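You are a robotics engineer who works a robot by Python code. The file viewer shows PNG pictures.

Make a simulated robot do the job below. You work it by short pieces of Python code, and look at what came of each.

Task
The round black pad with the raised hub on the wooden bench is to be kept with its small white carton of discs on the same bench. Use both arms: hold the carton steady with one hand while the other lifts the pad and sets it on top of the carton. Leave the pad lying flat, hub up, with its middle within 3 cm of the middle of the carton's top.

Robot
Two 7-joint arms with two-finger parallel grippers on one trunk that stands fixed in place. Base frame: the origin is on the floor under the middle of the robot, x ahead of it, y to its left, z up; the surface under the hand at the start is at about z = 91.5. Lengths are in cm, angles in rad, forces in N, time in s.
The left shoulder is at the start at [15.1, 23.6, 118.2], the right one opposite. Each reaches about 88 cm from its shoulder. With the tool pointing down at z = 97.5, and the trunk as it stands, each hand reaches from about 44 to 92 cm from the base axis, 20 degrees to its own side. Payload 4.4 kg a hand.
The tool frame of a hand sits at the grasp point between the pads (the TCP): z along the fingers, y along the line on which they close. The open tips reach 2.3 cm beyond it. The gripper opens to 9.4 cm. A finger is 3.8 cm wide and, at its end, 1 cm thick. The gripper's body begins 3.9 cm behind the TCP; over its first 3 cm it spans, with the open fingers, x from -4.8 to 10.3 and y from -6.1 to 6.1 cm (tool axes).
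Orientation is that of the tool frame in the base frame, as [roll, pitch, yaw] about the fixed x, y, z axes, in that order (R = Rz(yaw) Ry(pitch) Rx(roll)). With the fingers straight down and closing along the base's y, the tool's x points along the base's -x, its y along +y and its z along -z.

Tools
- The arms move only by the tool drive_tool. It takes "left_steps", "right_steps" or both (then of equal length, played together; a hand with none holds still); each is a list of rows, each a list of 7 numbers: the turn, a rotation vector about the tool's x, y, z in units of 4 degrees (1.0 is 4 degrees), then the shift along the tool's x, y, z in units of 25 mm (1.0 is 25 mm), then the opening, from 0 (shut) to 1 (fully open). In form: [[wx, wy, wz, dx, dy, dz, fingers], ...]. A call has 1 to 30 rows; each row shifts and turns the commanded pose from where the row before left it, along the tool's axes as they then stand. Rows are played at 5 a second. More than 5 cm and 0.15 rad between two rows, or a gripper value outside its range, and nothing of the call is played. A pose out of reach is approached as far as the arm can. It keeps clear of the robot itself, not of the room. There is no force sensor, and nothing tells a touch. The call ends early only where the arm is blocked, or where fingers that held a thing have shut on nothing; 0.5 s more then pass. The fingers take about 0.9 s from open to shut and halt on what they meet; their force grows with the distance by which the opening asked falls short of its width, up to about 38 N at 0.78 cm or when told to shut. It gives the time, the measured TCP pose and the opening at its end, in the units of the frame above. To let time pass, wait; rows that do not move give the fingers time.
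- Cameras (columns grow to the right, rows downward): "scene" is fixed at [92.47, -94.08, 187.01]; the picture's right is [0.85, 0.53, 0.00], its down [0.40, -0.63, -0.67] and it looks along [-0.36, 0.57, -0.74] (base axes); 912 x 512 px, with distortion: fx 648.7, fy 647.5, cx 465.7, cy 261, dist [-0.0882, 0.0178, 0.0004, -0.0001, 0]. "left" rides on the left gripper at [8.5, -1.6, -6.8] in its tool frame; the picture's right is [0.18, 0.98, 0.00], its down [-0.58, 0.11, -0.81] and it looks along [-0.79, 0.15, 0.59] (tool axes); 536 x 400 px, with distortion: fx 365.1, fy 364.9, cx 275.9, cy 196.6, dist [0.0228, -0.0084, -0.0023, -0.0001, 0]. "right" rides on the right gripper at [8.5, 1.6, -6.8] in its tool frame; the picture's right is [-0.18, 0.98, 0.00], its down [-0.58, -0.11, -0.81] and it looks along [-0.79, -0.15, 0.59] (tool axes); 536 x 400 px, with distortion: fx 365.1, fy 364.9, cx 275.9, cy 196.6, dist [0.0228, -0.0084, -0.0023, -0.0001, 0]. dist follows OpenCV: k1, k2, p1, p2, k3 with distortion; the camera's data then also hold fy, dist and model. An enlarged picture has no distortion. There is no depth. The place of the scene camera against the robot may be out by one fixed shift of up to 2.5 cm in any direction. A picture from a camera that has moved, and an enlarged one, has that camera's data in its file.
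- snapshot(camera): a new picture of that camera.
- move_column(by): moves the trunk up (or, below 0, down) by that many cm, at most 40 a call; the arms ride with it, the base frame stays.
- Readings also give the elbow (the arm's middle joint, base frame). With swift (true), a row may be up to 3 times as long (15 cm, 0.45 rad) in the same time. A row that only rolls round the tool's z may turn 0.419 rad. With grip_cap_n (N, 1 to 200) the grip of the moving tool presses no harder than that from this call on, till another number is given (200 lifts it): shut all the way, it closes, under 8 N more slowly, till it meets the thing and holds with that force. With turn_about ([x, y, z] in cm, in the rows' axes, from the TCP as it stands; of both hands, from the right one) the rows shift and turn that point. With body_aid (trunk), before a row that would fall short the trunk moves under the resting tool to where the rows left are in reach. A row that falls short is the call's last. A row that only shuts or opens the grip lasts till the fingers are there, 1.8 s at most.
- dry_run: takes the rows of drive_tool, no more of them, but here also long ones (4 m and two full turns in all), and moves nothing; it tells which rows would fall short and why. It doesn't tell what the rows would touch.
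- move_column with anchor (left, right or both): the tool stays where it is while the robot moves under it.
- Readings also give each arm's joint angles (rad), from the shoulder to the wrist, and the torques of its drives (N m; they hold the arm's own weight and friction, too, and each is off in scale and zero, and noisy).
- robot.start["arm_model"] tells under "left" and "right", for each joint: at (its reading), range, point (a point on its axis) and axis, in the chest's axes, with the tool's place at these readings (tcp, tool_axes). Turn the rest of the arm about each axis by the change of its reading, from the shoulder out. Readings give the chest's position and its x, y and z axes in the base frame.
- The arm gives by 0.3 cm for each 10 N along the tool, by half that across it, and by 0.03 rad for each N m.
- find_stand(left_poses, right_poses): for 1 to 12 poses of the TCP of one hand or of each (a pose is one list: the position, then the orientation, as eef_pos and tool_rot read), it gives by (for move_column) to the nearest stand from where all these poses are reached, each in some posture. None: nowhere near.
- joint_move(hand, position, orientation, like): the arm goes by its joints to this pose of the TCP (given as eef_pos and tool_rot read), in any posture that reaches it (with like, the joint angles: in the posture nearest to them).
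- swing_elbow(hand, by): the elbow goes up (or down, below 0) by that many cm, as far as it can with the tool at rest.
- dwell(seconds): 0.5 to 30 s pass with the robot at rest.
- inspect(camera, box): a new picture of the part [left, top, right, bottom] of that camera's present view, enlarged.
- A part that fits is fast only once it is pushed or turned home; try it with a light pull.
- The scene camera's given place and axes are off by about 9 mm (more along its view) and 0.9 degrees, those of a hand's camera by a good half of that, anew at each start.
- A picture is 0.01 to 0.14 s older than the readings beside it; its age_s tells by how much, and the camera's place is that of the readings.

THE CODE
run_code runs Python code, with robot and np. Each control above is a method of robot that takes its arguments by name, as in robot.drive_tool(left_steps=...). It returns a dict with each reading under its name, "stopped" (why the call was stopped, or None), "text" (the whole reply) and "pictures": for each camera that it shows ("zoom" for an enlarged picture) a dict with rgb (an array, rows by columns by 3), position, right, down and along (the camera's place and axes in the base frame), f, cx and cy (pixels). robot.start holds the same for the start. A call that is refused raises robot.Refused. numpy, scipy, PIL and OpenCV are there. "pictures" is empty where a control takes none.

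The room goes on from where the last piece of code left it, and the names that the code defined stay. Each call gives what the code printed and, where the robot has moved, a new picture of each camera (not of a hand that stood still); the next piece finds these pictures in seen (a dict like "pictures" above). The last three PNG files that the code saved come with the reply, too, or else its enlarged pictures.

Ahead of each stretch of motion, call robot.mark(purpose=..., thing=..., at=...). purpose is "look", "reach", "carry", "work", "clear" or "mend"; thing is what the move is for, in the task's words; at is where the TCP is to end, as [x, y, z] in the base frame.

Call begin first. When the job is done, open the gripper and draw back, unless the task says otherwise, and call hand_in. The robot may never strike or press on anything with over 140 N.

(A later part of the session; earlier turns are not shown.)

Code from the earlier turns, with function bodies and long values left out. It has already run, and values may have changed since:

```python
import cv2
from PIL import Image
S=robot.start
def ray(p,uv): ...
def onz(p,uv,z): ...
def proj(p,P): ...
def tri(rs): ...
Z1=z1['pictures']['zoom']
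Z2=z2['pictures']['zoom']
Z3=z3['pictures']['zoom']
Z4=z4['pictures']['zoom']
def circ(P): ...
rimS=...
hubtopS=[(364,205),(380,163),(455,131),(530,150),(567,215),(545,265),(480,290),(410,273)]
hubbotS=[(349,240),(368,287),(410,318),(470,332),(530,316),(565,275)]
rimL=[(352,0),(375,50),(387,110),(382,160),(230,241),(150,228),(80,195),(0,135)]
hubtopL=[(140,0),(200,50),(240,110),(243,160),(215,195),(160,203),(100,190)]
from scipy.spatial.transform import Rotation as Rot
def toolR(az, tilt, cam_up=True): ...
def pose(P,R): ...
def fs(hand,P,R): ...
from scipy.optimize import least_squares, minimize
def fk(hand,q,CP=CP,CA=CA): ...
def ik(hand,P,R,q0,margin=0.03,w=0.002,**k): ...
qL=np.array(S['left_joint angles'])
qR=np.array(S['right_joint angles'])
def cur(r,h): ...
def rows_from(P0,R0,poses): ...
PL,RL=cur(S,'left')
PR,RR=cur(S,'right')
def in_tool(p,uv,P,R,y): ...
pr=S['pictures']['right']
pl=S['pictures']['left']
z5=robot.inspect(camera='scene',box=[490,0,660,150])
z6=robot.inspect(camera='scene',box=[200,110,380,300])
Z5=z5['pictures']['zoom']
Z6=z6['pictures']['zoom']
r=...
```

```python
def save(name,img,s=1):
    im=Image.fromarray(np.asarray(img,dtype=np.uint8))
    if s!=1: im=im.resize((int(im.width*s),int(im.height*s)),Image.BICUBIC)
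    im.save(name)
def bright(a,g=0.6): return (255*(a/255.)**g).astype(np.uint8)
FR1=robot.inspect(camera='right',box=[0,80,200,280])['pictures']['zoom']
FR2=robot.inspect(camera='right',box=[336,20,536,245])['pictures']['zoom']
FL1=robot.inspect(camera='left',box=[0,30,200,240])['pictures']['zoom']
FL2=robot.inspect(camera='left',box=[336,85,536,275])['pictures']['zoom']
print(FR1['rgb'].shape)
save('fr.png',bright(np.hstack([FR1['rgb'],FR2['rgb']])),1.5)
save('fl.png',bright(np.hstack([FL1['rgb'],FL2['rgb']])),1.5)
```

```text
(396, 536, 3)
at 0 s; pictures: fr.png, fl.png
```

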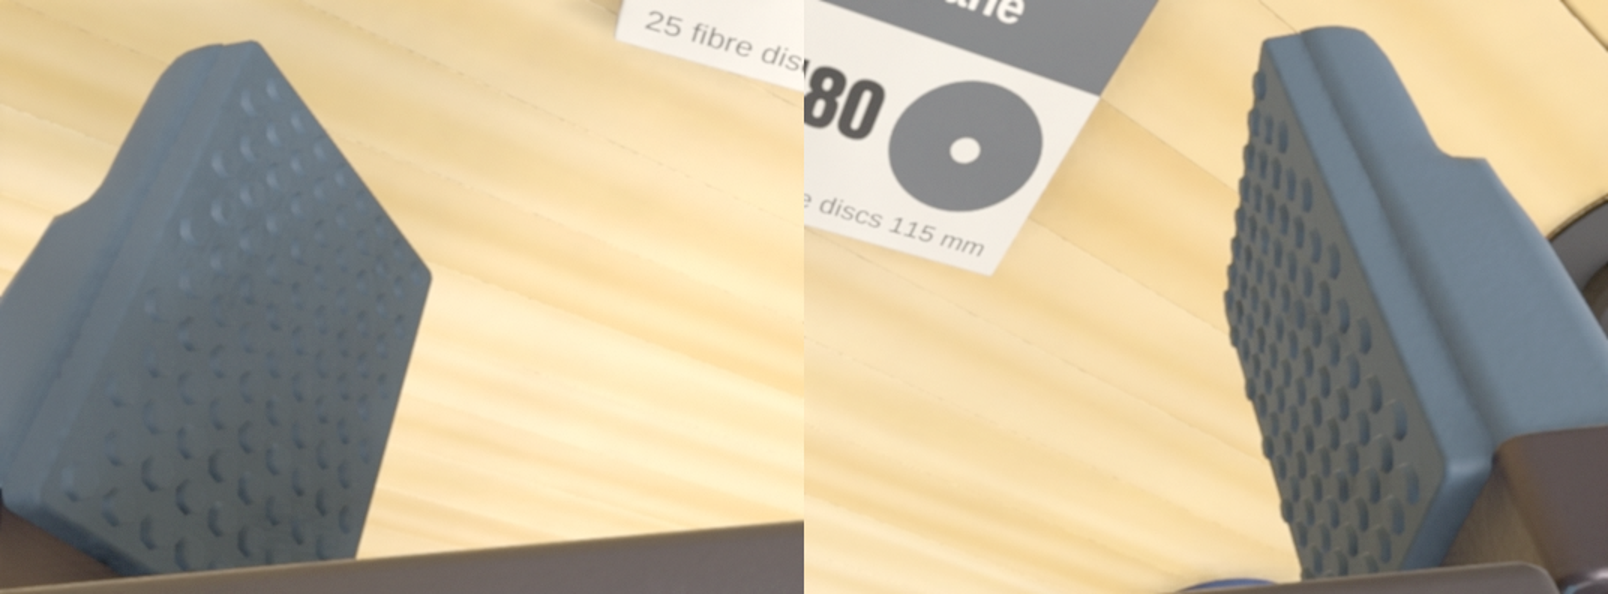

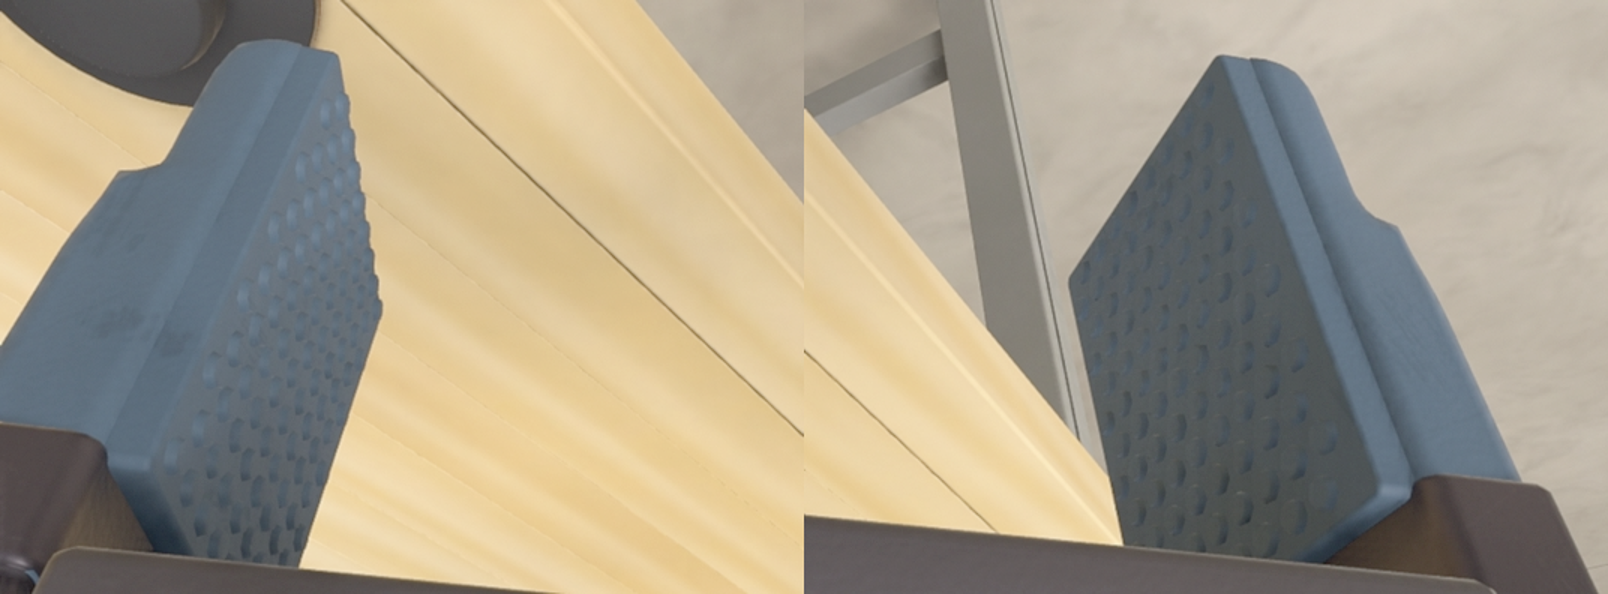

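```python
def corr(p,c):
    # c: shift (camera axes, cm) and rotation (camera axes, rad)
    A=np.stack([p['right'],p['down'],p['along']],1).astype(float)
    U,_,V=np.linalg.svd(A);A=U@V
    B=A@Rot.from_rotvec(c[3:]).as_matrix()
    q={k:v for k,v in p.items()};q['position']=np.array(p['position'])+A@c[:3]
    q['right'],q['down'],q['along']=B.T;return q
def px(uv,off=0): return (np.array(uv,float)-[off,0]+0.5)/1.5-0.5
fobs=[('R',FR1,-1,[px((257,39)),px((434,275)),px((36,503))]),('R',FR2,1,[px((1263,39),804),px((1226,308),804),px((1450,470),804)]),
      ('L',FL1,-1,[px((337,52)),px((383,315)),px((148,462))]),('L',FL2,1,[px((1219,53),804),px((1067,281),804),px((1381,488),804)])]
def unpack(x):
    return dict(S=x[0:6],R=x[6:12],L=x[12:18],w=x[18],zr=x[19],cx=x[20],cy=x[21],ca=x[22],cs=x[23],ct=x[24],zb=x[25],px=x[26],py=x[27],pr=x[28],pz=x[29],hr=x[30],hz=x[31],br=x[32],bz=x[33],hole=x[34:36],yy=x[36])
def carton(u,z=None):
    e1=np.array([np.cos(u['ca']),np.sin(u['ca']),0]);e2=np.array([-e1[1],e1[0],0]);c=np.array([u['cx'],u['cy'],u['ct'] if z is None else z]);h=u['cs']/2
    return dict(A=c-h*e1+h*e2,B=c+h*e1+h*e2,C=c+h*e1-h*e2,D=c-h*e1-h*e2)
extra=[]
def resid(x):
    u=unpack(x);r=[]
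    r+=list(u['S'][:3]/[1.2,1.2,1.6])+list(u['S'][3:]/0.012)
    for k in 'RL': r+=list(u[k][:3]/0.45)+list(u[k][3:]/0.008)
    r+=[(u['w']-1.87)/0.05,(u['zr']+2.3)/0.2,(u['zb']-91.5)/0.3,(u['yy']-4.74)/0.03]
    for k,p,s,uvs in fobs:
        P,R=(PR,RR) if k=='R' else (PL,RL)
        pts=[P+R@np.array(v) for v in ([u['w'],s*u['yy'],2.3],[-u['w'],s*u['yy'],2.3],[u['w'],s*u['yy'],u['zr']])]
        r+=list((proj(corr(p,u[k]),pts)-uvs).ravel()/2.5)
    for Z,P,R,uvs in ((Z5,PL,RL,[(350,453),(421,477),(503,377)]),(Z6,PR,RR,[(421,453),(466,477),(603,351)])):
        pts=[P+R@np.array(v) for v in ([1.9,-5.6,2.3],[-1.9,-5.6,2.3],[-1.9,4.8,2.3])]
        r+=list((proj(corr(Z,u['S']),pts)-uvs).ravel()/5)
    T=carton(u);Bt=carton(u,u['zb']);hole=np.r_[u['hole'],u['ct']]
    r+=list((proj(corr(Z1,u['S']),[T['A'],T['B'],T['C'],T['D'],Bt['D'],Bt['C'],hole])-[(233,166),(527,44),(661,284),(351,424),(366,481),(666,344),(520,214.5)]).ravel()/1.5)
    r+=list((proj(corr(Z3,u['R']),[T['B'],T['C'],T['D'],hole])-[(498,60),(342,318),(64,240),(317.5,203)]).ravel()/2)
    c=np.array([u['px'],u['py']]);s=corr(Z2,u['S']);l=corr(Z4,u['L'])
    for p,uvs,rr,z,sg in ((s,rimS,'pr','pz',.06),(l,rimL,'pr','pz',.1),(s,hubtopS,'hr','hz',.08),(l,hubtopL,'hr','hz',.12),(s,hubbotS,'br','bz',.06)):
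        r+=[(np.linalg.norm(onz(p,uv,u[z])[:2]-c)-u[rr])/sg for uv in uvs]
    for f in extra: r+=list(f(u))
    return np.array(r)
x0=np.r_[np.zeros(18),1.87,-2.3,50.3,-53.2,np.radians(59.5),12.5,96,91.5,68.2,-20.6,5.75,92.2,3,94.4,3.15,92.8,52.6,-51.2,4.74]
sol=least_squares(resid,x0);U=unpack(sol.x)
sd=unpack(np.sqrt(np.diag(np.linalg.inv(sol.jac.T@sol.jac))))
np.set_printoptions(precision=3,suppress=True)
for k in U:print(k,np.round(U[k],3),np.round(sd[k],3))
print(carton(U),sol.cost,np.round(sol.fun,1))
```

```text
S [ 0.026  0.326  1.943 -0.009 -0.001  0.005] [0.578 0.494 0.368 0.005 0.005 0.003]
R [ 0.639  0.324  1.088 -0.004 -0.002  0.005] [0.049 0.055 0.07  0.004 0.004 0.002]
L [ 0.244  0.26  -0.093  0.004  0.003 -0.008] [0.056 0.055 0.076 0.004 0.004 0.003]
w 1.854 0.02
zr -2.792 0.041
cx 51.275 0.117
cy -53.013 0.109
ca 1.039 0.004
cs 12.371 0.059
ct 96.005 0.158
zb 91.56 0.181
px 68.73 0.131
py -20.951 0.107
pr 5.682 0.022
pz 91.932 0.163
hr 2.895 0.026
hz 94.23 0.155
br 3.114 0.049
bz 92.588 0.179
hole [ 53.523 -51.157] [0.125 0.112]
yy 4.746 0.027
{'A': array([ 42.807, -55.208,  96.005]), 'B': array([ 49.079, -44.546,  96.005]), 'C': array([ 59.742, -50.817,  96.005]), 'D': array([ 53.47 , -61.48 ,  96.005])} 20.32712811018406 [ 0.   0.3  1.2 -0.7 -0.1  0.4  1.4  0.7  2.4 -0.5 -0.3  0.6  0.5  0.6
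 -0.2  0.5  0.4 -1.  -0.3 -2.5  0.2  0.2 -0.3  0.1 -0.1  0.1  0.3 -0.9
  0.2  0.1 -0.3  0.9  0.1  0.2  0.2 -0.1 -0.5 -0.1  0.1  0.6 -0.3 -0.2
  0.1 -0.3  0.2 -0.1  0.8 -0.1 -0.5 -0.2 -0.2  0.  -1.  -1.   0.8  0.1
 -0.8  0.6  0.5 -0.4 -0.2  0.2  0.   0.2  0.3 -0.3 -0.1  0.1 -0.5  0.
  0.2  0.4  0.5 -0.5 -0.2  0.1 -0.7  1.1  0.1 -0.6  0.  -0.1  0.3 -0.1
  0.3 -0.4  0.2 -0.8 -0.1 -0.4  0.6  0.2  0.5  0.2 -0.2 -0.3 -1.1  0.7
  0.6 -0.  -0.6 -1.2 -0.4  1.3 -0.4 -0.4  0.3  0.3  0.5  0.   0.4  0.1
  0.  -0.2  0.8 -0.1  0.1 -0.2  0.3 -0.1  0.1]
at 0 s; pictures: none, as the robot has not moved
```

```python
np.set_printoptions(precision=2,suppress=True)
def ease(n):
    t=np.arange(1,n+1)/n;return t*t*(3-2*t)
def bez(C,s):
    C=[np.array(c,float) for c in C]
    while len(C)>1:C=[a+(b-a)*s for a,b in zip(C[:-1],C[1:])]
    return C[0]
def slerp(R0,R1,s): return R0@Rot.from_rotvec(Rot.from_matrix(R0.T@R1).as_rotvec()*s).as_matrix()
def swingtwist(R0,R1,s):
    a=np.cross(R0[:,2],R1[:,2]);ang=np.arctan2(np.linalg.norm(a),R0[:,2]@R1[:,2]);a=a/np.linalg.norm(a)
    Sw=Rot.from_rotvec(a*ang).as_matrix();tw=Rot.from_matrix((Sw@R0).T@R1).as_rotvec()
    return Rot.from_rotvec(a*ang*s).as_matrix()@R0@Rot.from_rotvec(tw*s).as_matrix()
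def left_path(Ph,Rh,n):
    W0=PL-16.2*RL[:,2];W1=Ph-16.2*Rh[:,2];out=[]
    for s in ease(n):
        R=swingtwist(RL,Rh,s);out.append((W0+(W1-W0)*s+16.2*R[:,2],R,float(np.clip(1-s*1.3,0,1))))
    return out
Rg=toolR(-90,0)
pad=np.array([68.7,-20.95,95.3])
for az,t in ((-90,80),(-87,80),(-90,76),(-87,76),(-93,78)):
  for yh in (-44.6,-45.0):
    Rh=toolR(az,t);hold=np.array([49.6,yh,98.1])
    Lp=left_path(np.array([49.6,-43.3,100.8]),Rh,8)+[(hold+[0,0,1],Rh,0),(hold,Rh,0)]
    Rp=[(bez([PR,[56,-50,120],[68.7,-30,118],[68.7,-20.95,103]],s),slerp(RR,Rg,s),1) for s in ease(7)]+[(pad,Rg,1)]
    Rp+=[(bez([pad,pad+[0,0,10],[72,-54,104],[56,-55,104],[51.4,-54,102]],s),Rg,0.6) for s in ease(8)]+[([51.4,-53.5,99.8],Rg,.6),([51.4,-55,112],Rg,1)]
    La=Lp+[Lp[-1]]*len(Rp);Ra=[(PR,RR,1)]*len(Lp)+Rp
    r=robot.dry_run(left_steps=rows_from(PL,RL,La),right_steps=rows_from(PR,RR,Ra))
    print(az,t,yh,len(La),r['text'])
q=qL
for P,R,g in left_path(np.array([49.6,-43.3,100.8]),toolR(-90,78),22):
    q,e=ik('left',P,R,q,w=0.05);print(P,q,fk('left',q)[2][3])
q=qR
for P,R,g in Rp:
    q,e=ik('right',np.array(P),R,q,w=0.05);print(P,q,fk('right',q)[2][3])
```

```text
-90 80 -44.6 28 every row is in reach
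-90 80 -45.0 28 every row is in reach
-87 80 -44.6 28 every row is in reach
-87 80 -45.0 28 every row is in reach
-90 76 -44.6 28 every row is in reach
-90 76 -45.0 28 every row is in reach
-87 76 -44.6 28 every row is in reach
-87 76 -45.0 28 every row is in reach
-93 78 -44.6 28 left hand would fall short: row 10 (row 10: the arm would meet the robot's body; short by 0.9 cm and 0.0 rad; another posture of the arm reaches the last pose; with body_aid the robot looks for a place from which the rows are in reach)
-93 78 -45.0 28 left hand would fall short: row 9 (row 9: the arm would meet the robot's body; short by 0.9 cm and 0.0 rad; the last pose is in reach with the trunk moved by -5.0 cm; with body_aid the robot looks for a place from which the rows are in reach)
[ 56.29  -2.14 117.8 ] [ 1.88  0.67 -0.97  1.75 -1.4   1.86 -1.61] [ 51.64  30.67 123.23]
[ 56.17  -2.96 117.29] [ 1.87  0.66 -0.98  1.75 -1.41  1.84 -1.57] [ 51.76  30.29 122.82]
[ 55.99  -4.27 116.5 ] [ 1.86  0.64 -0.98  1.75 -1.43  1.8  -1.52] [ 51.94  29.69 122.14]
[ 55.74  -6.   115.48] [ 1.84  0.61 -0.98  1.75 -1.46  1.74 -1.45] [ 52.15  28.86 121.23]
[ 55.44  -8.1  114.29] [ 1.82  0.57 -0.98  1.75 -1.49  1.68 -1.36] [ 52.35  27.84 120.09]
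[ 55.1  -10.51 113.  ] [ 1.79  0.53 -0.98  1.74 -1.53  1.61 -1.27] [ 52.5   26.63 118.74]
[ 54.72 -13.16 111.65] [ 1.77  0.49 -0.98  1.73 -1.58  1.53 -1.17] [ 52.57  25.26 117.2 ]
[ 54.31 -15.99 110.3 ] [ 1.74  0.44 -0.99  1.71 -1.64  1.45 -1.06] [ 52.52  23.75 115.49]
[ 53.87 -18.92 108.98] [ 1.7   0.38 -0.99  1.69 -1.7   1.36 -0.95] [ 52.31  22.13 113.63]
[ 53.42 -21.9  107.74] [ 1.67  0.32 -0.99  1.66 -1.77  1.28 -0.84] [ 51.91  20.43 111.66]
[ 52.96 -24.85 106.59] [ 1.63  0.26 -0.99  1.63 -1.84  1.19 -0.74] [ 51.3   18.68 109.62]
[ 52.51 -27.71 105.54] [ 1.59  0.2  -0.98  1.59 -1.9   1.11 -0.65] [ 50.47  16.9  107.55]
[ 52.06 -30.43 104.61] [ 1.55  0.13 -0.98  1.54 -1.97  1.02 -0.56] [ 49.42  15.14 105.53]
[ 51.62 -32.96 103.8 ] [ 1.51  0.07 -0.96  1.49 -2.02  0.94 -0.49] [ 48.2   13.43 103.62]
[ 51.21 -35.26 103.09] [ 1.46  0.01 -0.95  1.44 -2.06  0.86 -0.44] [ 46.85  11.78 101.91]
[ 50.83 -37.31 102.49] [ 1.43 -0.05 -0.94  1.38 -2.09  0.78 -0.4 ] [ 45.45  10.25 100.46]
[ 50.48 -39.08 101.98] [ 1.39 -0.11 -0.92  1.33 -2.1   0.71 -0.38] [44.11  8.87 99.31]
[ 50.19 -40.56 101.56] [ 1.37 -0.15 -0.91  1.28 -2.1   0.65 -0.37] [42.9   7.67 98.46]
[ 49.94 -41.73 101.24] [ 1.35 -0.19 -0.89  1.24 -2.08  0.6  -0.38] [41.9   6.69 97.89]
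[ 49.76 -42.59 101.  ] [ 1.33 -0.22 -0.89  1.2  -2.05  0.56 -0.39] [41.16  5.95 97.53]
[ 49.64 -43.12 100.85] [ 1.32 -0.23 -0.88  1.18 -2.03  0.53 -0.41] [40.69  5.49 97.35]
[ 49.6 -43.3 100.8] [ 1.32 -0.24 -0.88  1.17 -2.03  0.52 -0.41] [40.53  5.33 97.29]
[ 42.25 -51.83 119.02] [ 0.85  2.47 -0.72  2.02  2.3  -1.29 -0.05] [  8.31 -50.68 142.57]
[ 48.82 -49.11 119.09] [ 0.64  2.26 -0.37  1.9   2.21 -1.4  -0.09] [ 14.67 -54.12 139.17]
[ 56.69 -43.12 118.15] [ 0.    2.44  0.13  1.74  2.39 -1.25 -0.4 ] [ 23.48 -48.24 143.13]
[ 63.34 -34.98 115.27] [-0.41  2.54  0.57  1.59  2.35 -1.23 -0.57] [ 31.49 -45.21 140.77]
[ 67.27 -27.4  110.47] [-1.12  2.54  1.51  1.51  1.89 -1.46 -0.58] [ 38.22 -47.11 129.18]
[ 68.58 -22.55 105.37] [-1.12  2.54  1.42  1.63  1.87 -1.22 -0.71] [ 38.25 -47.21 128.91]
[ 68.7  -20.95 103.  ] [-1.12  2.54  1.38  1.67  1.85 -1.13 -0.76] [ 38.25 -47.27 128.78]
[ 68.7  -20.95  95.3 ] [-1.12  2.54  1.21  1.73  1.82 -0.91 -0.74] [ 38.23 -47.5  128.3 ]
[ 68.73 -21.3   96.9 ] [-1.12  2.54  1.24  1.71  1.83 -0.96 -0.76] [ 38.24 -47.46 128.39]
[ 68.87 -24.85 100.08] [-1.12  2.54  1.28  1.63  1.87 -1.09 -0.84] [ 38.25 -47.4  128.5 ]
[ 68.35 -33.51 102.61] [-1.12  2.53  1.25  1.44  1.95 -1.25 -1.05] [ 38.12 -47.57 128.45]
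[ 65.68 -43.92 103.66] [-1.12  2.35  1.22  1.43  1.95 -1.28 -1.23] [ 33.17 -52.22 128.75]
[ 60.71 -51.21 103.59] [-1.12  2.17  1.19  1.51  1.92 -1.28 -1.34] [ 27.5  -55.94 128.69]
[ 55.51 -53.93 103.  ] [-1.12  2.02  1.18  1.64  1.87 -1.27 -1.35] [ 22.32 -58.26 128.4 ]
[ 52.31 -54.14 102.32] [-1.12  1.94  1.17  1.74  1.83 -1.27 -1.33] [ 19.34 -59.22 128.12]
[ 51.4 -54.  102. ] [-1.12  1.91  1.17  1.77  1.82 -1.26 -1.31] [ 18.56 -59.43 128.02]
[51.4, -53.5, 99.8] [-1.12  1.94  1.11  1.78  1.81 -1.2  -1.3 ] [ 19.33 -59.27 127.94]
[51.4, -55, 112] [-0.98  1.87  1.29  1.71  1.86 -1.54 -1.35] [ 17.01 -59.66 128.3 ]
at 0 s; pictures: scene
```

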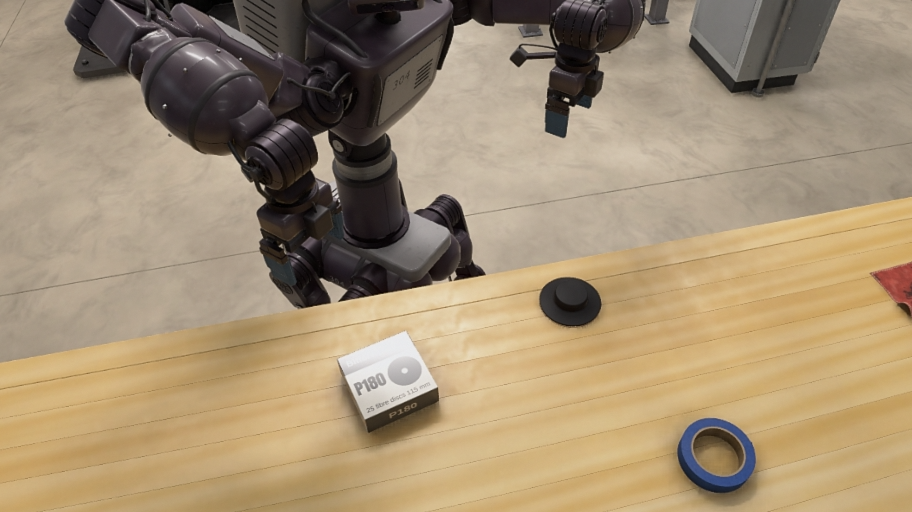

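```python
Rh=toolR(-88.5,78);Ph=np.array([49.55,-43.3,100.5])
Lp=left_path(Ph,Rh,24);rows=rows_from(PL,RL,Lp)
def chk(rows):
    a=np.array(rows);print('max turn',np.linalg.norm(a[:,:3],axis=1).max()*np.radians(4),'max step',np.linalg.norm(a[:,3:6],axis=1).max()*2.5)
chk(rows)
d=robot.dry_run(left_steps=rows);print(d['text'])
if 'every row' in d['text']:
    robot.mark(purpose='reach',thing='small white carton of discs',at=[49.6,-44.8,98.2])
    r1=robot.drive_tool(left_steps=rows);print(r1['text'])
    cmdL=(Ph,Rh)
```

```text
max turn 0.13079498464674122 max step 2.9896597833512595
every row is in reach
time_s: 5.8
left_eef_pos: [49.75, -43.39, 100.41]
left_tool_rot: [-3.126, -1.364, -1.561]
left_finger_gap: 0.0
left_joint angles: [1.531, -0.117, -1.168, 1.183, -2.028, 0.272, -0.035]
left_joint torques: [24.28, -0.36, 11.65, 4.04, 0.14, -0.84, 0.27]
left_elbow: [45.15, 6.96, 102.96]
right_eef_pos: [39.56, -52.39, 118.86]
right_tool_rot: [-3.141, 0.002, 3.139]
right_finger_gap: 9.39
right_joint angles: [0.895, 2.552, -0.813, 2.077, 2.327, -1.257, -0.031]
right_joint torques: [5.71, 17.12, 6.42, -7.89, -0.11, -0.06, -0.11]
right_elbow: [6.13, -48.88, 143.85]
left joints allow a turn about the tool's z of: [4.189, 0.0]
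trunk travel left (down, up): [-17.6, 21.3]
chest position: [10.35, 0.05, 116.9]
chest axes: [[0.9584, 0.0, -0.2856], [0.0, 1.0, 0.0], [0.2856, 0.0, 0.9584]]
at 6 s; pictures: scene, left
```

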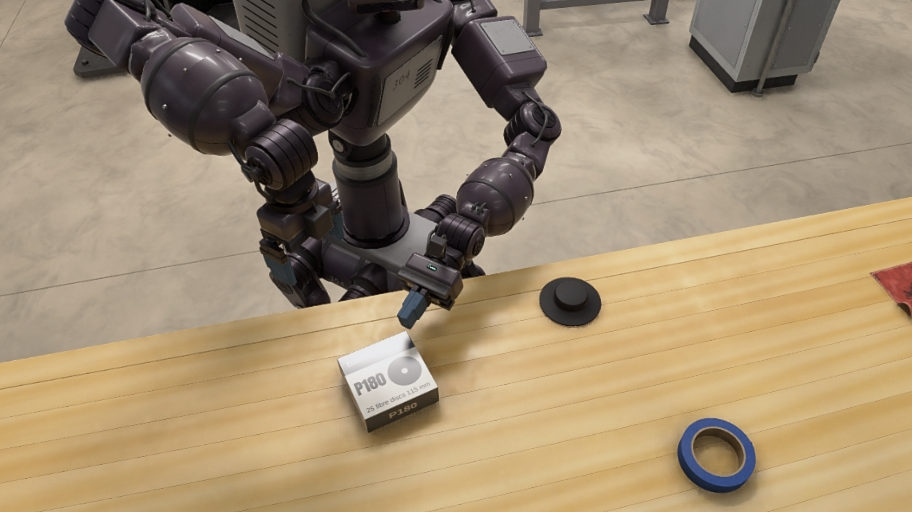

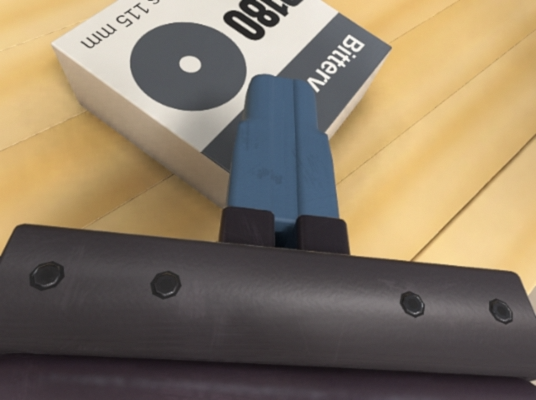

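```python
L1=seen['left']
T=carton(U);print(proj(corr(L1,U['L']),[T['A'],T['B'],T['C'],np.r_[U['hole'],U['ct']],carton(U,U['zb'])['C']]))
save('l1.png',L1['rgb'][:260],3)
Z7=robot.inspect(camera='scene',box=[370,270,470,370])['pictures']['zoom']
save('z7.png',Z7['rgb'])
Z8=robot.inspect(camera='right',box=[290,0,490,120])['pictures']['zoom']
save('z8.png',Z8['rgb'],1.5)
P1,R1=cur(r1,'left')
print(proj(corr(Z7,U['S']),[P1+R1@np.array(v) for v in ([1.87,0,2.3],[-1.87,0,2.3])]))
print(proj(corr(Z8,U['R']),[P1+R1@np.array(v) for v in ([1.87,0,2.3],[-1.87,0,2.3])])*1.5)
```

```text
[[389.18  49.31]
 [266.72 203.82]
 [ 48.14  46.59]
 [187.81  67.69]
 [ 77.87 107.56]]
[[363.29 244.8 ]
 [385.88 296.43]]
[[354.15 325.47]
 [363.49 206.04]]
at 6 s; pictures: l1.png, z7.png, z8.png
```

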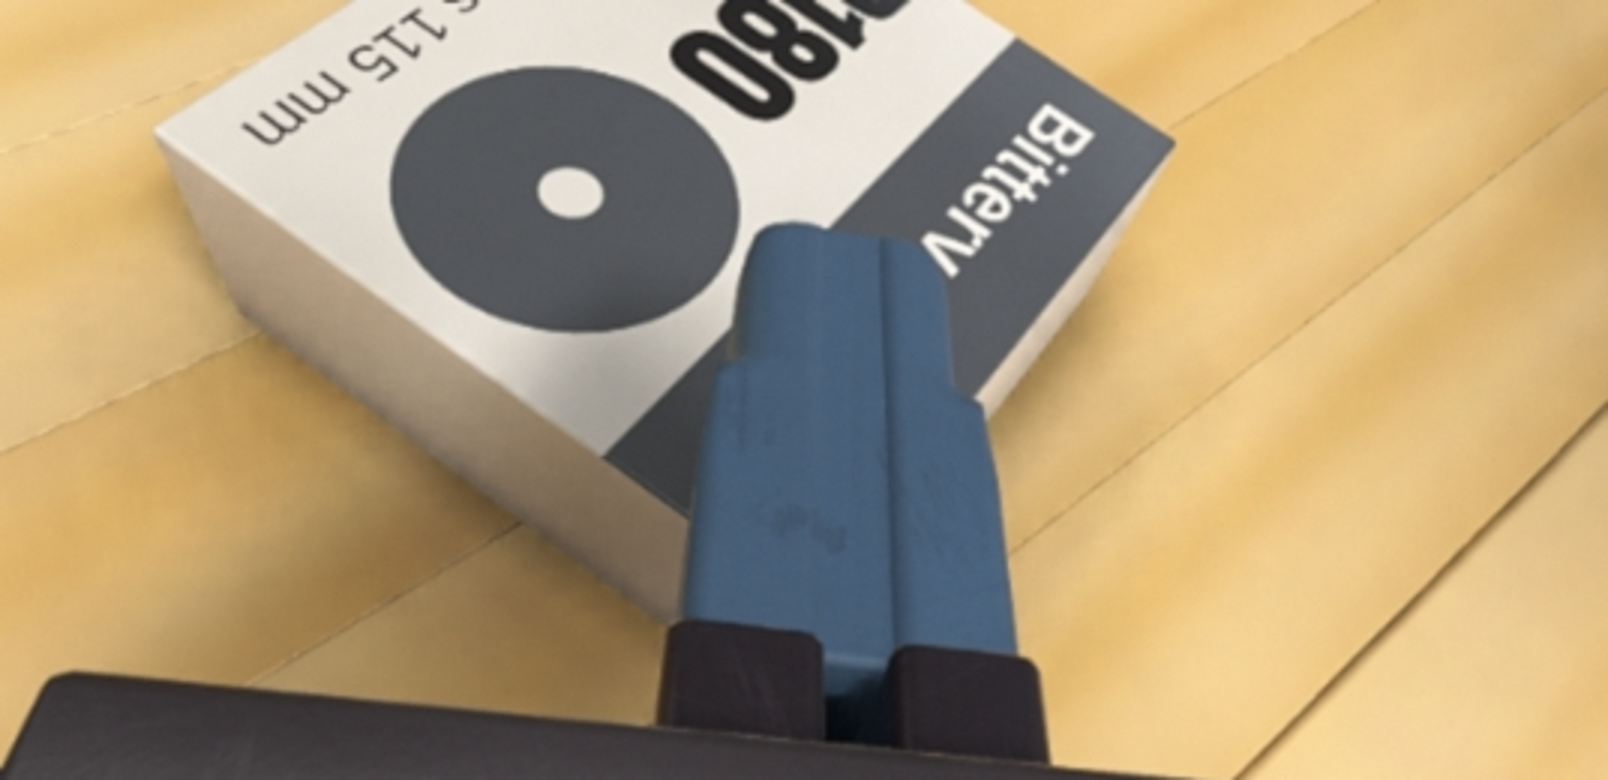

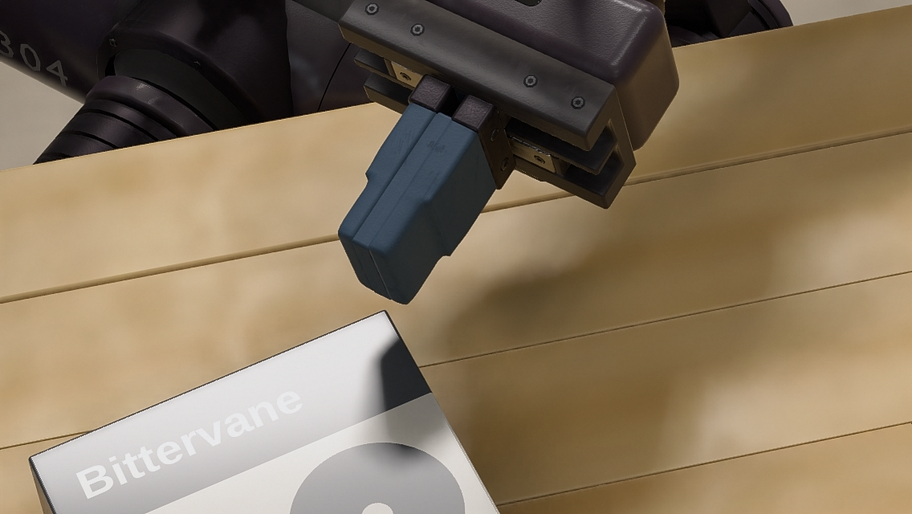

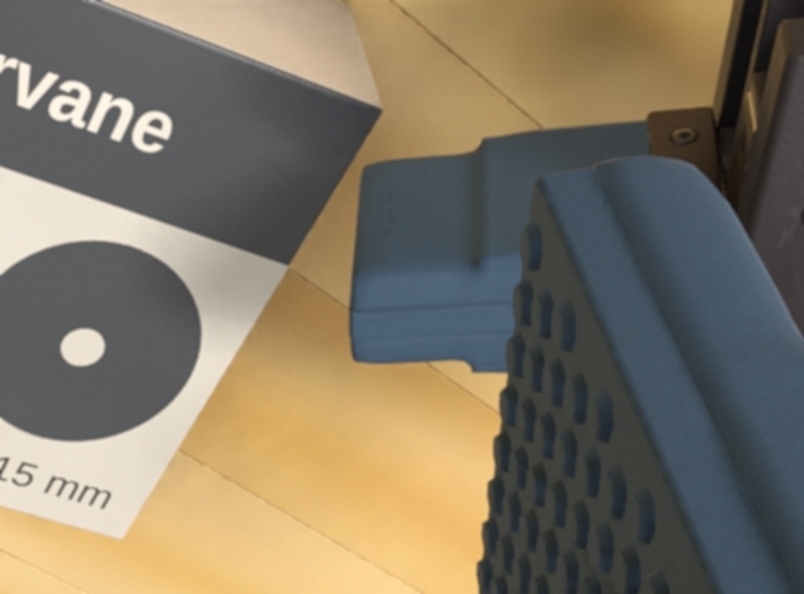

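```python
def e1(u):
    T=carton(u);uv=(np.array([(1176,141),(153,132),(571,193),(240,312)])+.5)/3-.5
    r=list(((proj(corr(L1,u['L']),[T['A'],T['C'],np.r_[u['hole'],u['ct']],carton(u,u['zb'])['C']])-uv)/np.array([[1],[1],[1],[3]])).ravel())
    r+=list((proj(corr(Z7,u['S']),[P1+R1@np.array(v) for v in ([1.87,0,2.3],[-1.87,0,2.3])])-[(362,246),(386,298)]).ravel()/3)
    r+=list((proj(corr(Z8,u['R']),[P1+R1@np.array([1.87,0,2.3])])-px((348,326))).ravel()/3)
    return r
extra=[e1]
sol=least_squares(resid,sol.x);U=unpack(sol.x)
print({k:np.round(v,3) for k,v in U.items()});print(carton(U),sol.cost,np.round(sol.fun[-14:],1))
T=carton(U);dg=(T['D']-T['B']);dg/=np.linalg.norm(dg)
tipoff=Rh@np.array([-1.87,0,2.28]);print('tipoff',tipoff)
touch=T['B']+2.0*dg-tipoff;print('touch',touch)
hold=touch+[-0.1,0,-0.15]
Lp=[(bez([Ph,[hold[0],hold[1],100.0],[hold[0],hold[1],99.2],hold],s),Rh,0) for s in ease(7)]
pad=np.array([U['px'],U['py'],95.3])
Rp=[(bez([PR,[56,-50,120],[68.7,-30,118],[68.7,-20.95,103]],s),slerp(RR,Rg,s),1) for s in ease(7)]+[(pad,Rg,1)]
Rp+=[(bez([pad,pad+[0,0,10],[72,-54,104],[56,-55,104],[51.4,-54,102]],s),Rg,0.6) for s in ease(8)]+[([51.4,-53.5,99.8],Rg,.6),([51.4,-55,112],Rg,1)]
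La=Lp+[Lp[-1]]*len(Rp);Ra=[(PR,RR,1)]*len(Lp)+Rp
print(robot.dry_run(left_steps=rows_from(*cmdL,La),right_steps=rows_from(PR,RR,Ra))['text'])
```

```text
{'S': array([-0.23,  0.49,  2.1 , -0.01,  0.  ,  0.01]), 'R': array([ 0.65,  0.31,  1.05, -0.01, -0.  ,  0.01]), 'L': array([ 0.29,  0.25, -0.14,  0.  , -0.  , -0.01]), 'w': np.float64(1.862), 'zr': np.float64(-2.805), 'cx': np.float64(51.23), 'cy': np.float64(-53.022), 'ca': np.float64(1.037), 'cs': np.float64(12.33), 'ct': np.float64(96.166), 'zb': np.float64(91.723), 'px': np.float64(68.704), 'py': np.float64(-21.048), 'pr': np.float64(5.675), 'pz': np.float64(92.076), 'hr': np.float64(2.892), 'hz': np.float64(94.358), 'br': np.float64(3.106), 'bz': np.float64(92.72), 'hole': array([ 53.47, -51.2 ]), 'yy': np.float64(4.759)}
{'A': array([ 42.79, -55.2 ,  96.17]), 'B': array([ 49.06, -44.58,  96.17]), 'C': array([ 59.67, -50.85,  96.17]), 'D': array([ 53.4 , -61.46,  96.17])} 23.918309629906705 [-0.   0.2 -0.4 -0.  -0.2  0.6  0.1  0.5  0.9  0.3  0.4  0.3  1.4 -0.5]
tipoff [ 0.05 -1.84 -2.3 ]
touch [ 49.51 -44.67  98.47]
every row is in reach
at 6 s; pictures: scene
```

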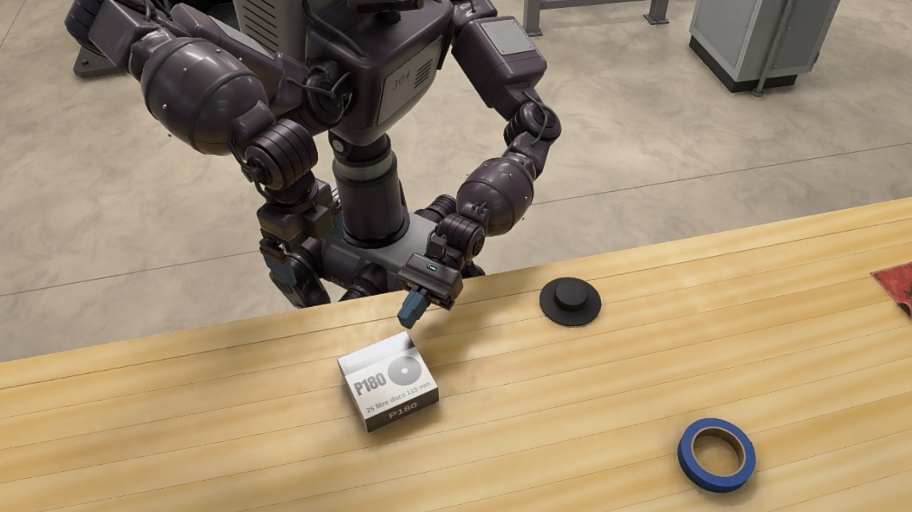

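```python
hold=np.array([49.42,-44.67,98.18])
Lp=[(bez([Ph,[hold[0],hold[1],100.0],[hold[0],hold[1],99.2],hold],s),Rh,0) for s in ease(7)]
robot.mark(purpose='work',thing='small white carton of discs (hold it steady)',at=[float(v) for v in hold])
r2=robot.drive_tool(left_steps=rows_from(*cmdL,Lp));print(r2['text']);cmdL=(hold,Rh)
Z7b=robot.inspect(camera='scene',box=[320,300,470,440])['pictures']['zoom']
Z8b=robot.inspect(camera='right',box=[290,0,490,120])['pictures']['zoom']
```

```text
time_s: 7.6
left_eef_pos: [49.4, -44.73, 98.38]
left_tool_rot: [-3.125, -1.366, -1.562]
left_finger_gap: 0.0
left_joint angles: [1.597, -0.14, -1.285, 1.1, -1.958, 0.15, 0.0]
left_joint torques: [22.43, -1.39, 9.7, 2.72, 0.03, -0.18, 0.29]
left_elbow: [45.21, 5.67, 104.63]
right_eef_pos: [39.51, -52.35, 118.89]
right_tool_rot: [-3.141, 0.002, 3.139]
right_finger_gap: 9.39
right_joint angles: [0.897, 2.552, -0.815, 2.077, 2.327, -1.257, -0.031]
right_joint torques: [4.68, 16.61, 6.55, -7.84, -0.17, 0.02, -0.07]
right_elbow: [6.13, -48.88, 143.85]
left joints allow a turn about the tool's z of: [1.745, 0.0]
trunk travel left (down, up): [-17.6, 21.3]
chest position: [10.33, 0.08, 116.88]
chest axes: [[0.9582, -0.0001, -0.286], [0.0, 1.0, -0.0003], [0.286, 0.0003, 0.9582]]
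at 8 s; pictures: scene, left, 271_zoom.png, 272_zoom.png
```

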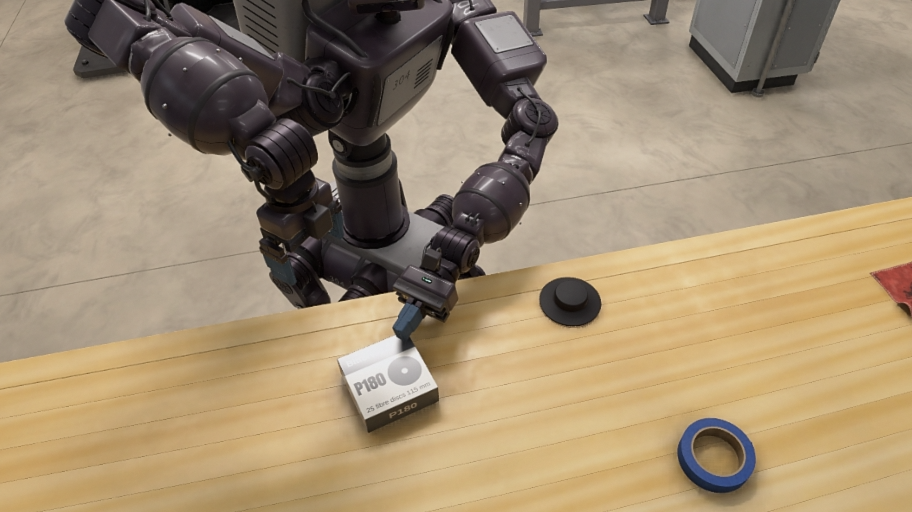

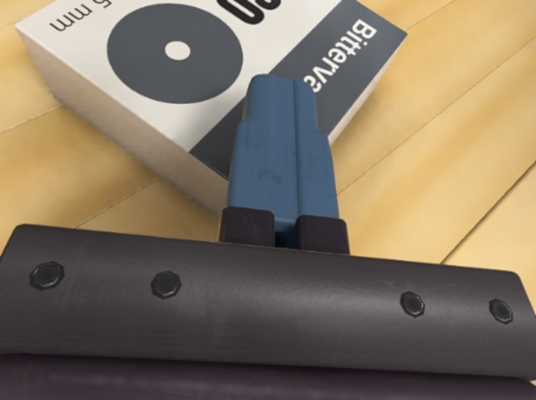

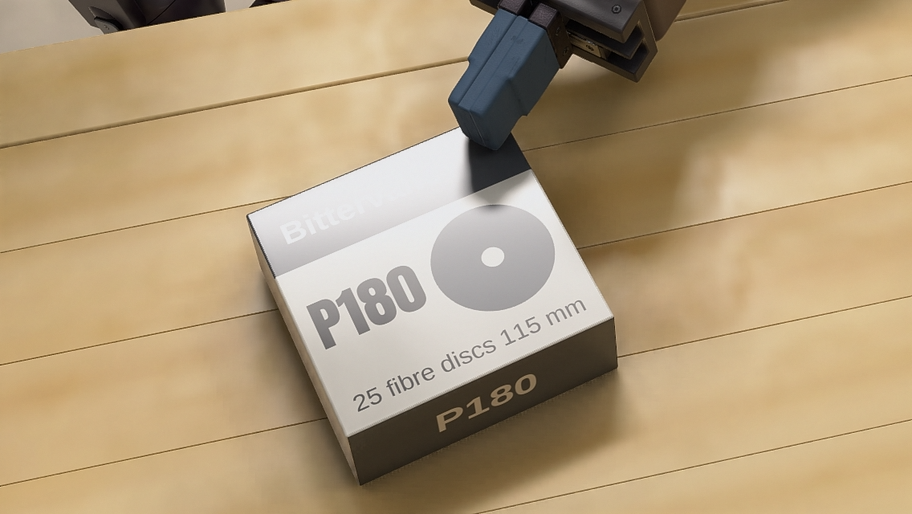

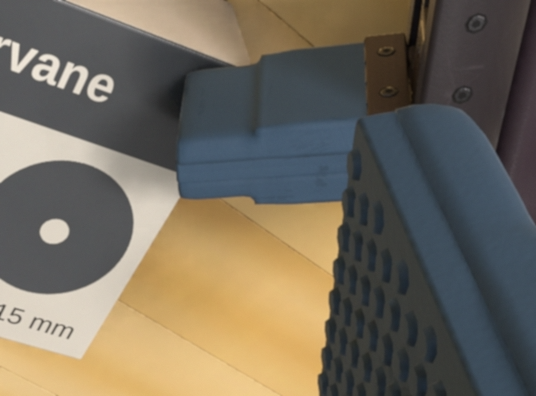

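```python
Pa=np.array([68.7,-21.05,100.5]);n=22
Rp=[(bez([PR,[56,-49,120],[68.7,-21.05,119],Pa],s),slerp(RR,Rg,s),1) for s in ease(n)]
hold2=hold-[0,0,0.22]
Lp=[(hold+(hold2-hold)*min(1,(i+1)/2),Rh,0) for i in range(n)]
rr=rows_from(PR,RR,Rp);lr=rows_from(*cmdL,Lp);chk(rr)
P2,R2=cur(r2,'left');camL=P2+R2@np.array([8.5,-1.6,-6.8])
pts=[np.array([x,y,z]) for x in (-1.9,1.9) for y in (-6,6) for z in (2.3,)]+[np.array([10.3,1.6,-5])]
print('min dist to left camera',min(np.linalg.norm(P+R@v-camL) for P,R,_ in Rp for v in pts))
d=robot.dry_run(left_steps=lr,right_steps=rr);print(d['text'])
if 'every row' in d['text']:
    robot.mark(purpose='reach',thing='round black pad with the raised hub',at=[68.7,-21.05,95.3])
    r3=robot.drive_tool(left_steps=lr,right_steps=rr);print(r3['text'])
    cmdL=(hold2,Rh);cmdR=(Pa,Rg)
```

```text
max turn 0.10698110785254525 max step 3.8671765692384783
min dist to left camera 8.447950182450462
every row is in reach
time_s: 12.6
left_eef_pos: [49.42, -44.72, 98.35]
left_tool_rot: [-3.121, -1.374, -1.568]
left_finger_gap: 0.0
left_joint angles: [1.599, -0.14, -1.293, 1.096, -1.939, 0.136, -0.012]
left_joint torques: [20.52, 0.83, 7.74, 1.12, -0.01, 0.86, 0.24]
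left_elbow: [45.22, 5.62, 104.93]
right_eef_pos: [68.58, -20.91, 100.34]
right_tool_rot: [-3.14, -0.002, -1.575]
right_finger_gap: 9.39
right_joint angles: [1.497, 1.045, -1.068, 1.644, 1.506, -1.614, -0.654]
right_joint torques: [36.38, 11.87, 10.15, 0.9, -0.1, -0.05, -0.06]
right_elbow: [45.02, -46.32, 115.32]
left joints allow a turn about the tool's z of: [4.014, 0.0]
right joints allow a turn about the tool's z of: [1.222, -2.269]
trunk travel left (down, up): [-17.6, 21.3]
chest position: [10.41, -0.09, 116.89]
chest axes: [[0.9586, -0.0001, -0.2846], [0.0, 1.0, -0.0004], [0.2846, 0.0004, 0.9586]]
at 13 s; pictures: scene, right
```

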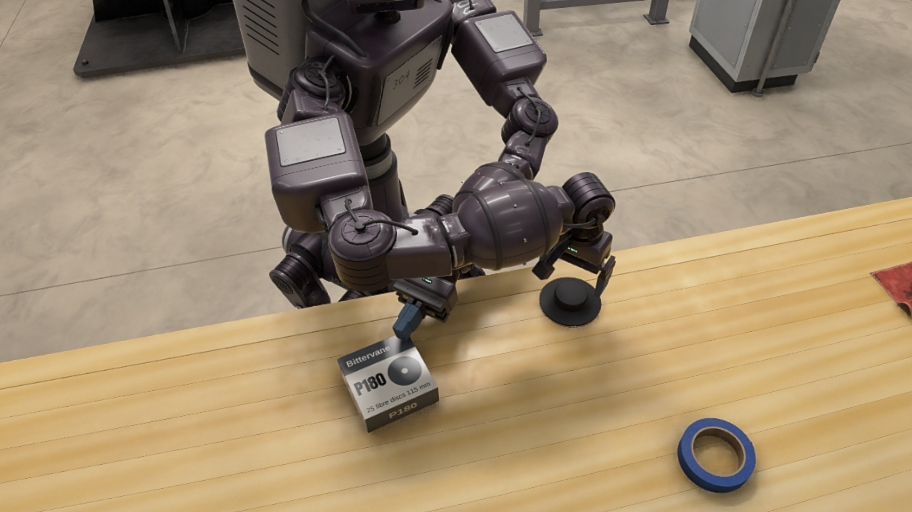

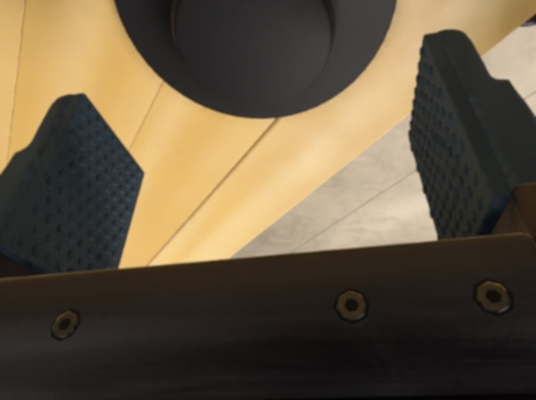

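```python
R3=seen['right']
_,_,pts,axs=fk('right',r3['right_joint angles']);print(pts,axs,camL,sep='\n')
Z9=robot.inspect(camera='scene',box=[320,160,640,340])['pictures']['zoom']
Z10=robot.inspect(camera='right',box=[100,0,410,200])['pictures']['zoom']
save('z9.png',bright(Z9['rgb'],.7),1.5);save('z10.png',bright(Z10['rgb']),2)
def circle(c,r,z,n=60): return np.array([[c[0]+r*np.cos(a),c[1]+r*np.sin(a),z] for a in np.linspace(0,2*np.pi,n,endpoint=False)])
def overlay(p,c,sets,name,s=2):
    im=cv2.resize(bright(p['rgb']),None,fx=s,fy=s,interpolation=cv2.INTER_CUBIC)
    for Pts,col in sets:
        for uv in proj(corr(p,c),Pts):
            if abs(uv).max()<3000: cv2.circle(im,tuple(int(round(v)) for v in (uv+.5)*s-.5),2,col,-1)
    save(name,im)
def padsets(c,dz=0): return [(circle(c,U['pr'],U['pz']+dz),(255,0,0)),(circle(c,U['hr'],U['hz']+dz),(0,255,0)),(circle(c,U['br'],U['bz']+dz),(0,200,255))]
overlay(R3,U['R'],padsets([U['px'],U['py']]),'ov.png',2.5)
```

```text
[[ 12.28 -17.03 116.31]
 [ 14.92 -23.83 117.53]
 [ 23.28 -31.29 116.78]
 [ 44.93 -46.33 115.13]
 [ 54.18 -39.51 115.4 ]
 [ 68.53 -20.92 116.4 ]
 [ 68.53 -20.92 110.9 ]]
[[ 0.08 -0.96  0.28]
 [-0.34 -0.29 -0.89]
 [ 0.74 -0.66 -0.07]
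 [ 0.03 -0.07  1.  ]
 [ 0.61  0.79  0.04]
 [ 0.79 -0.61  0.  ]
 [-0.   -0.   -1.  ]]
[ 50.84 -39.76 108.09]
at 13 s; pictures: z9.png, z10.png, ov.png
```

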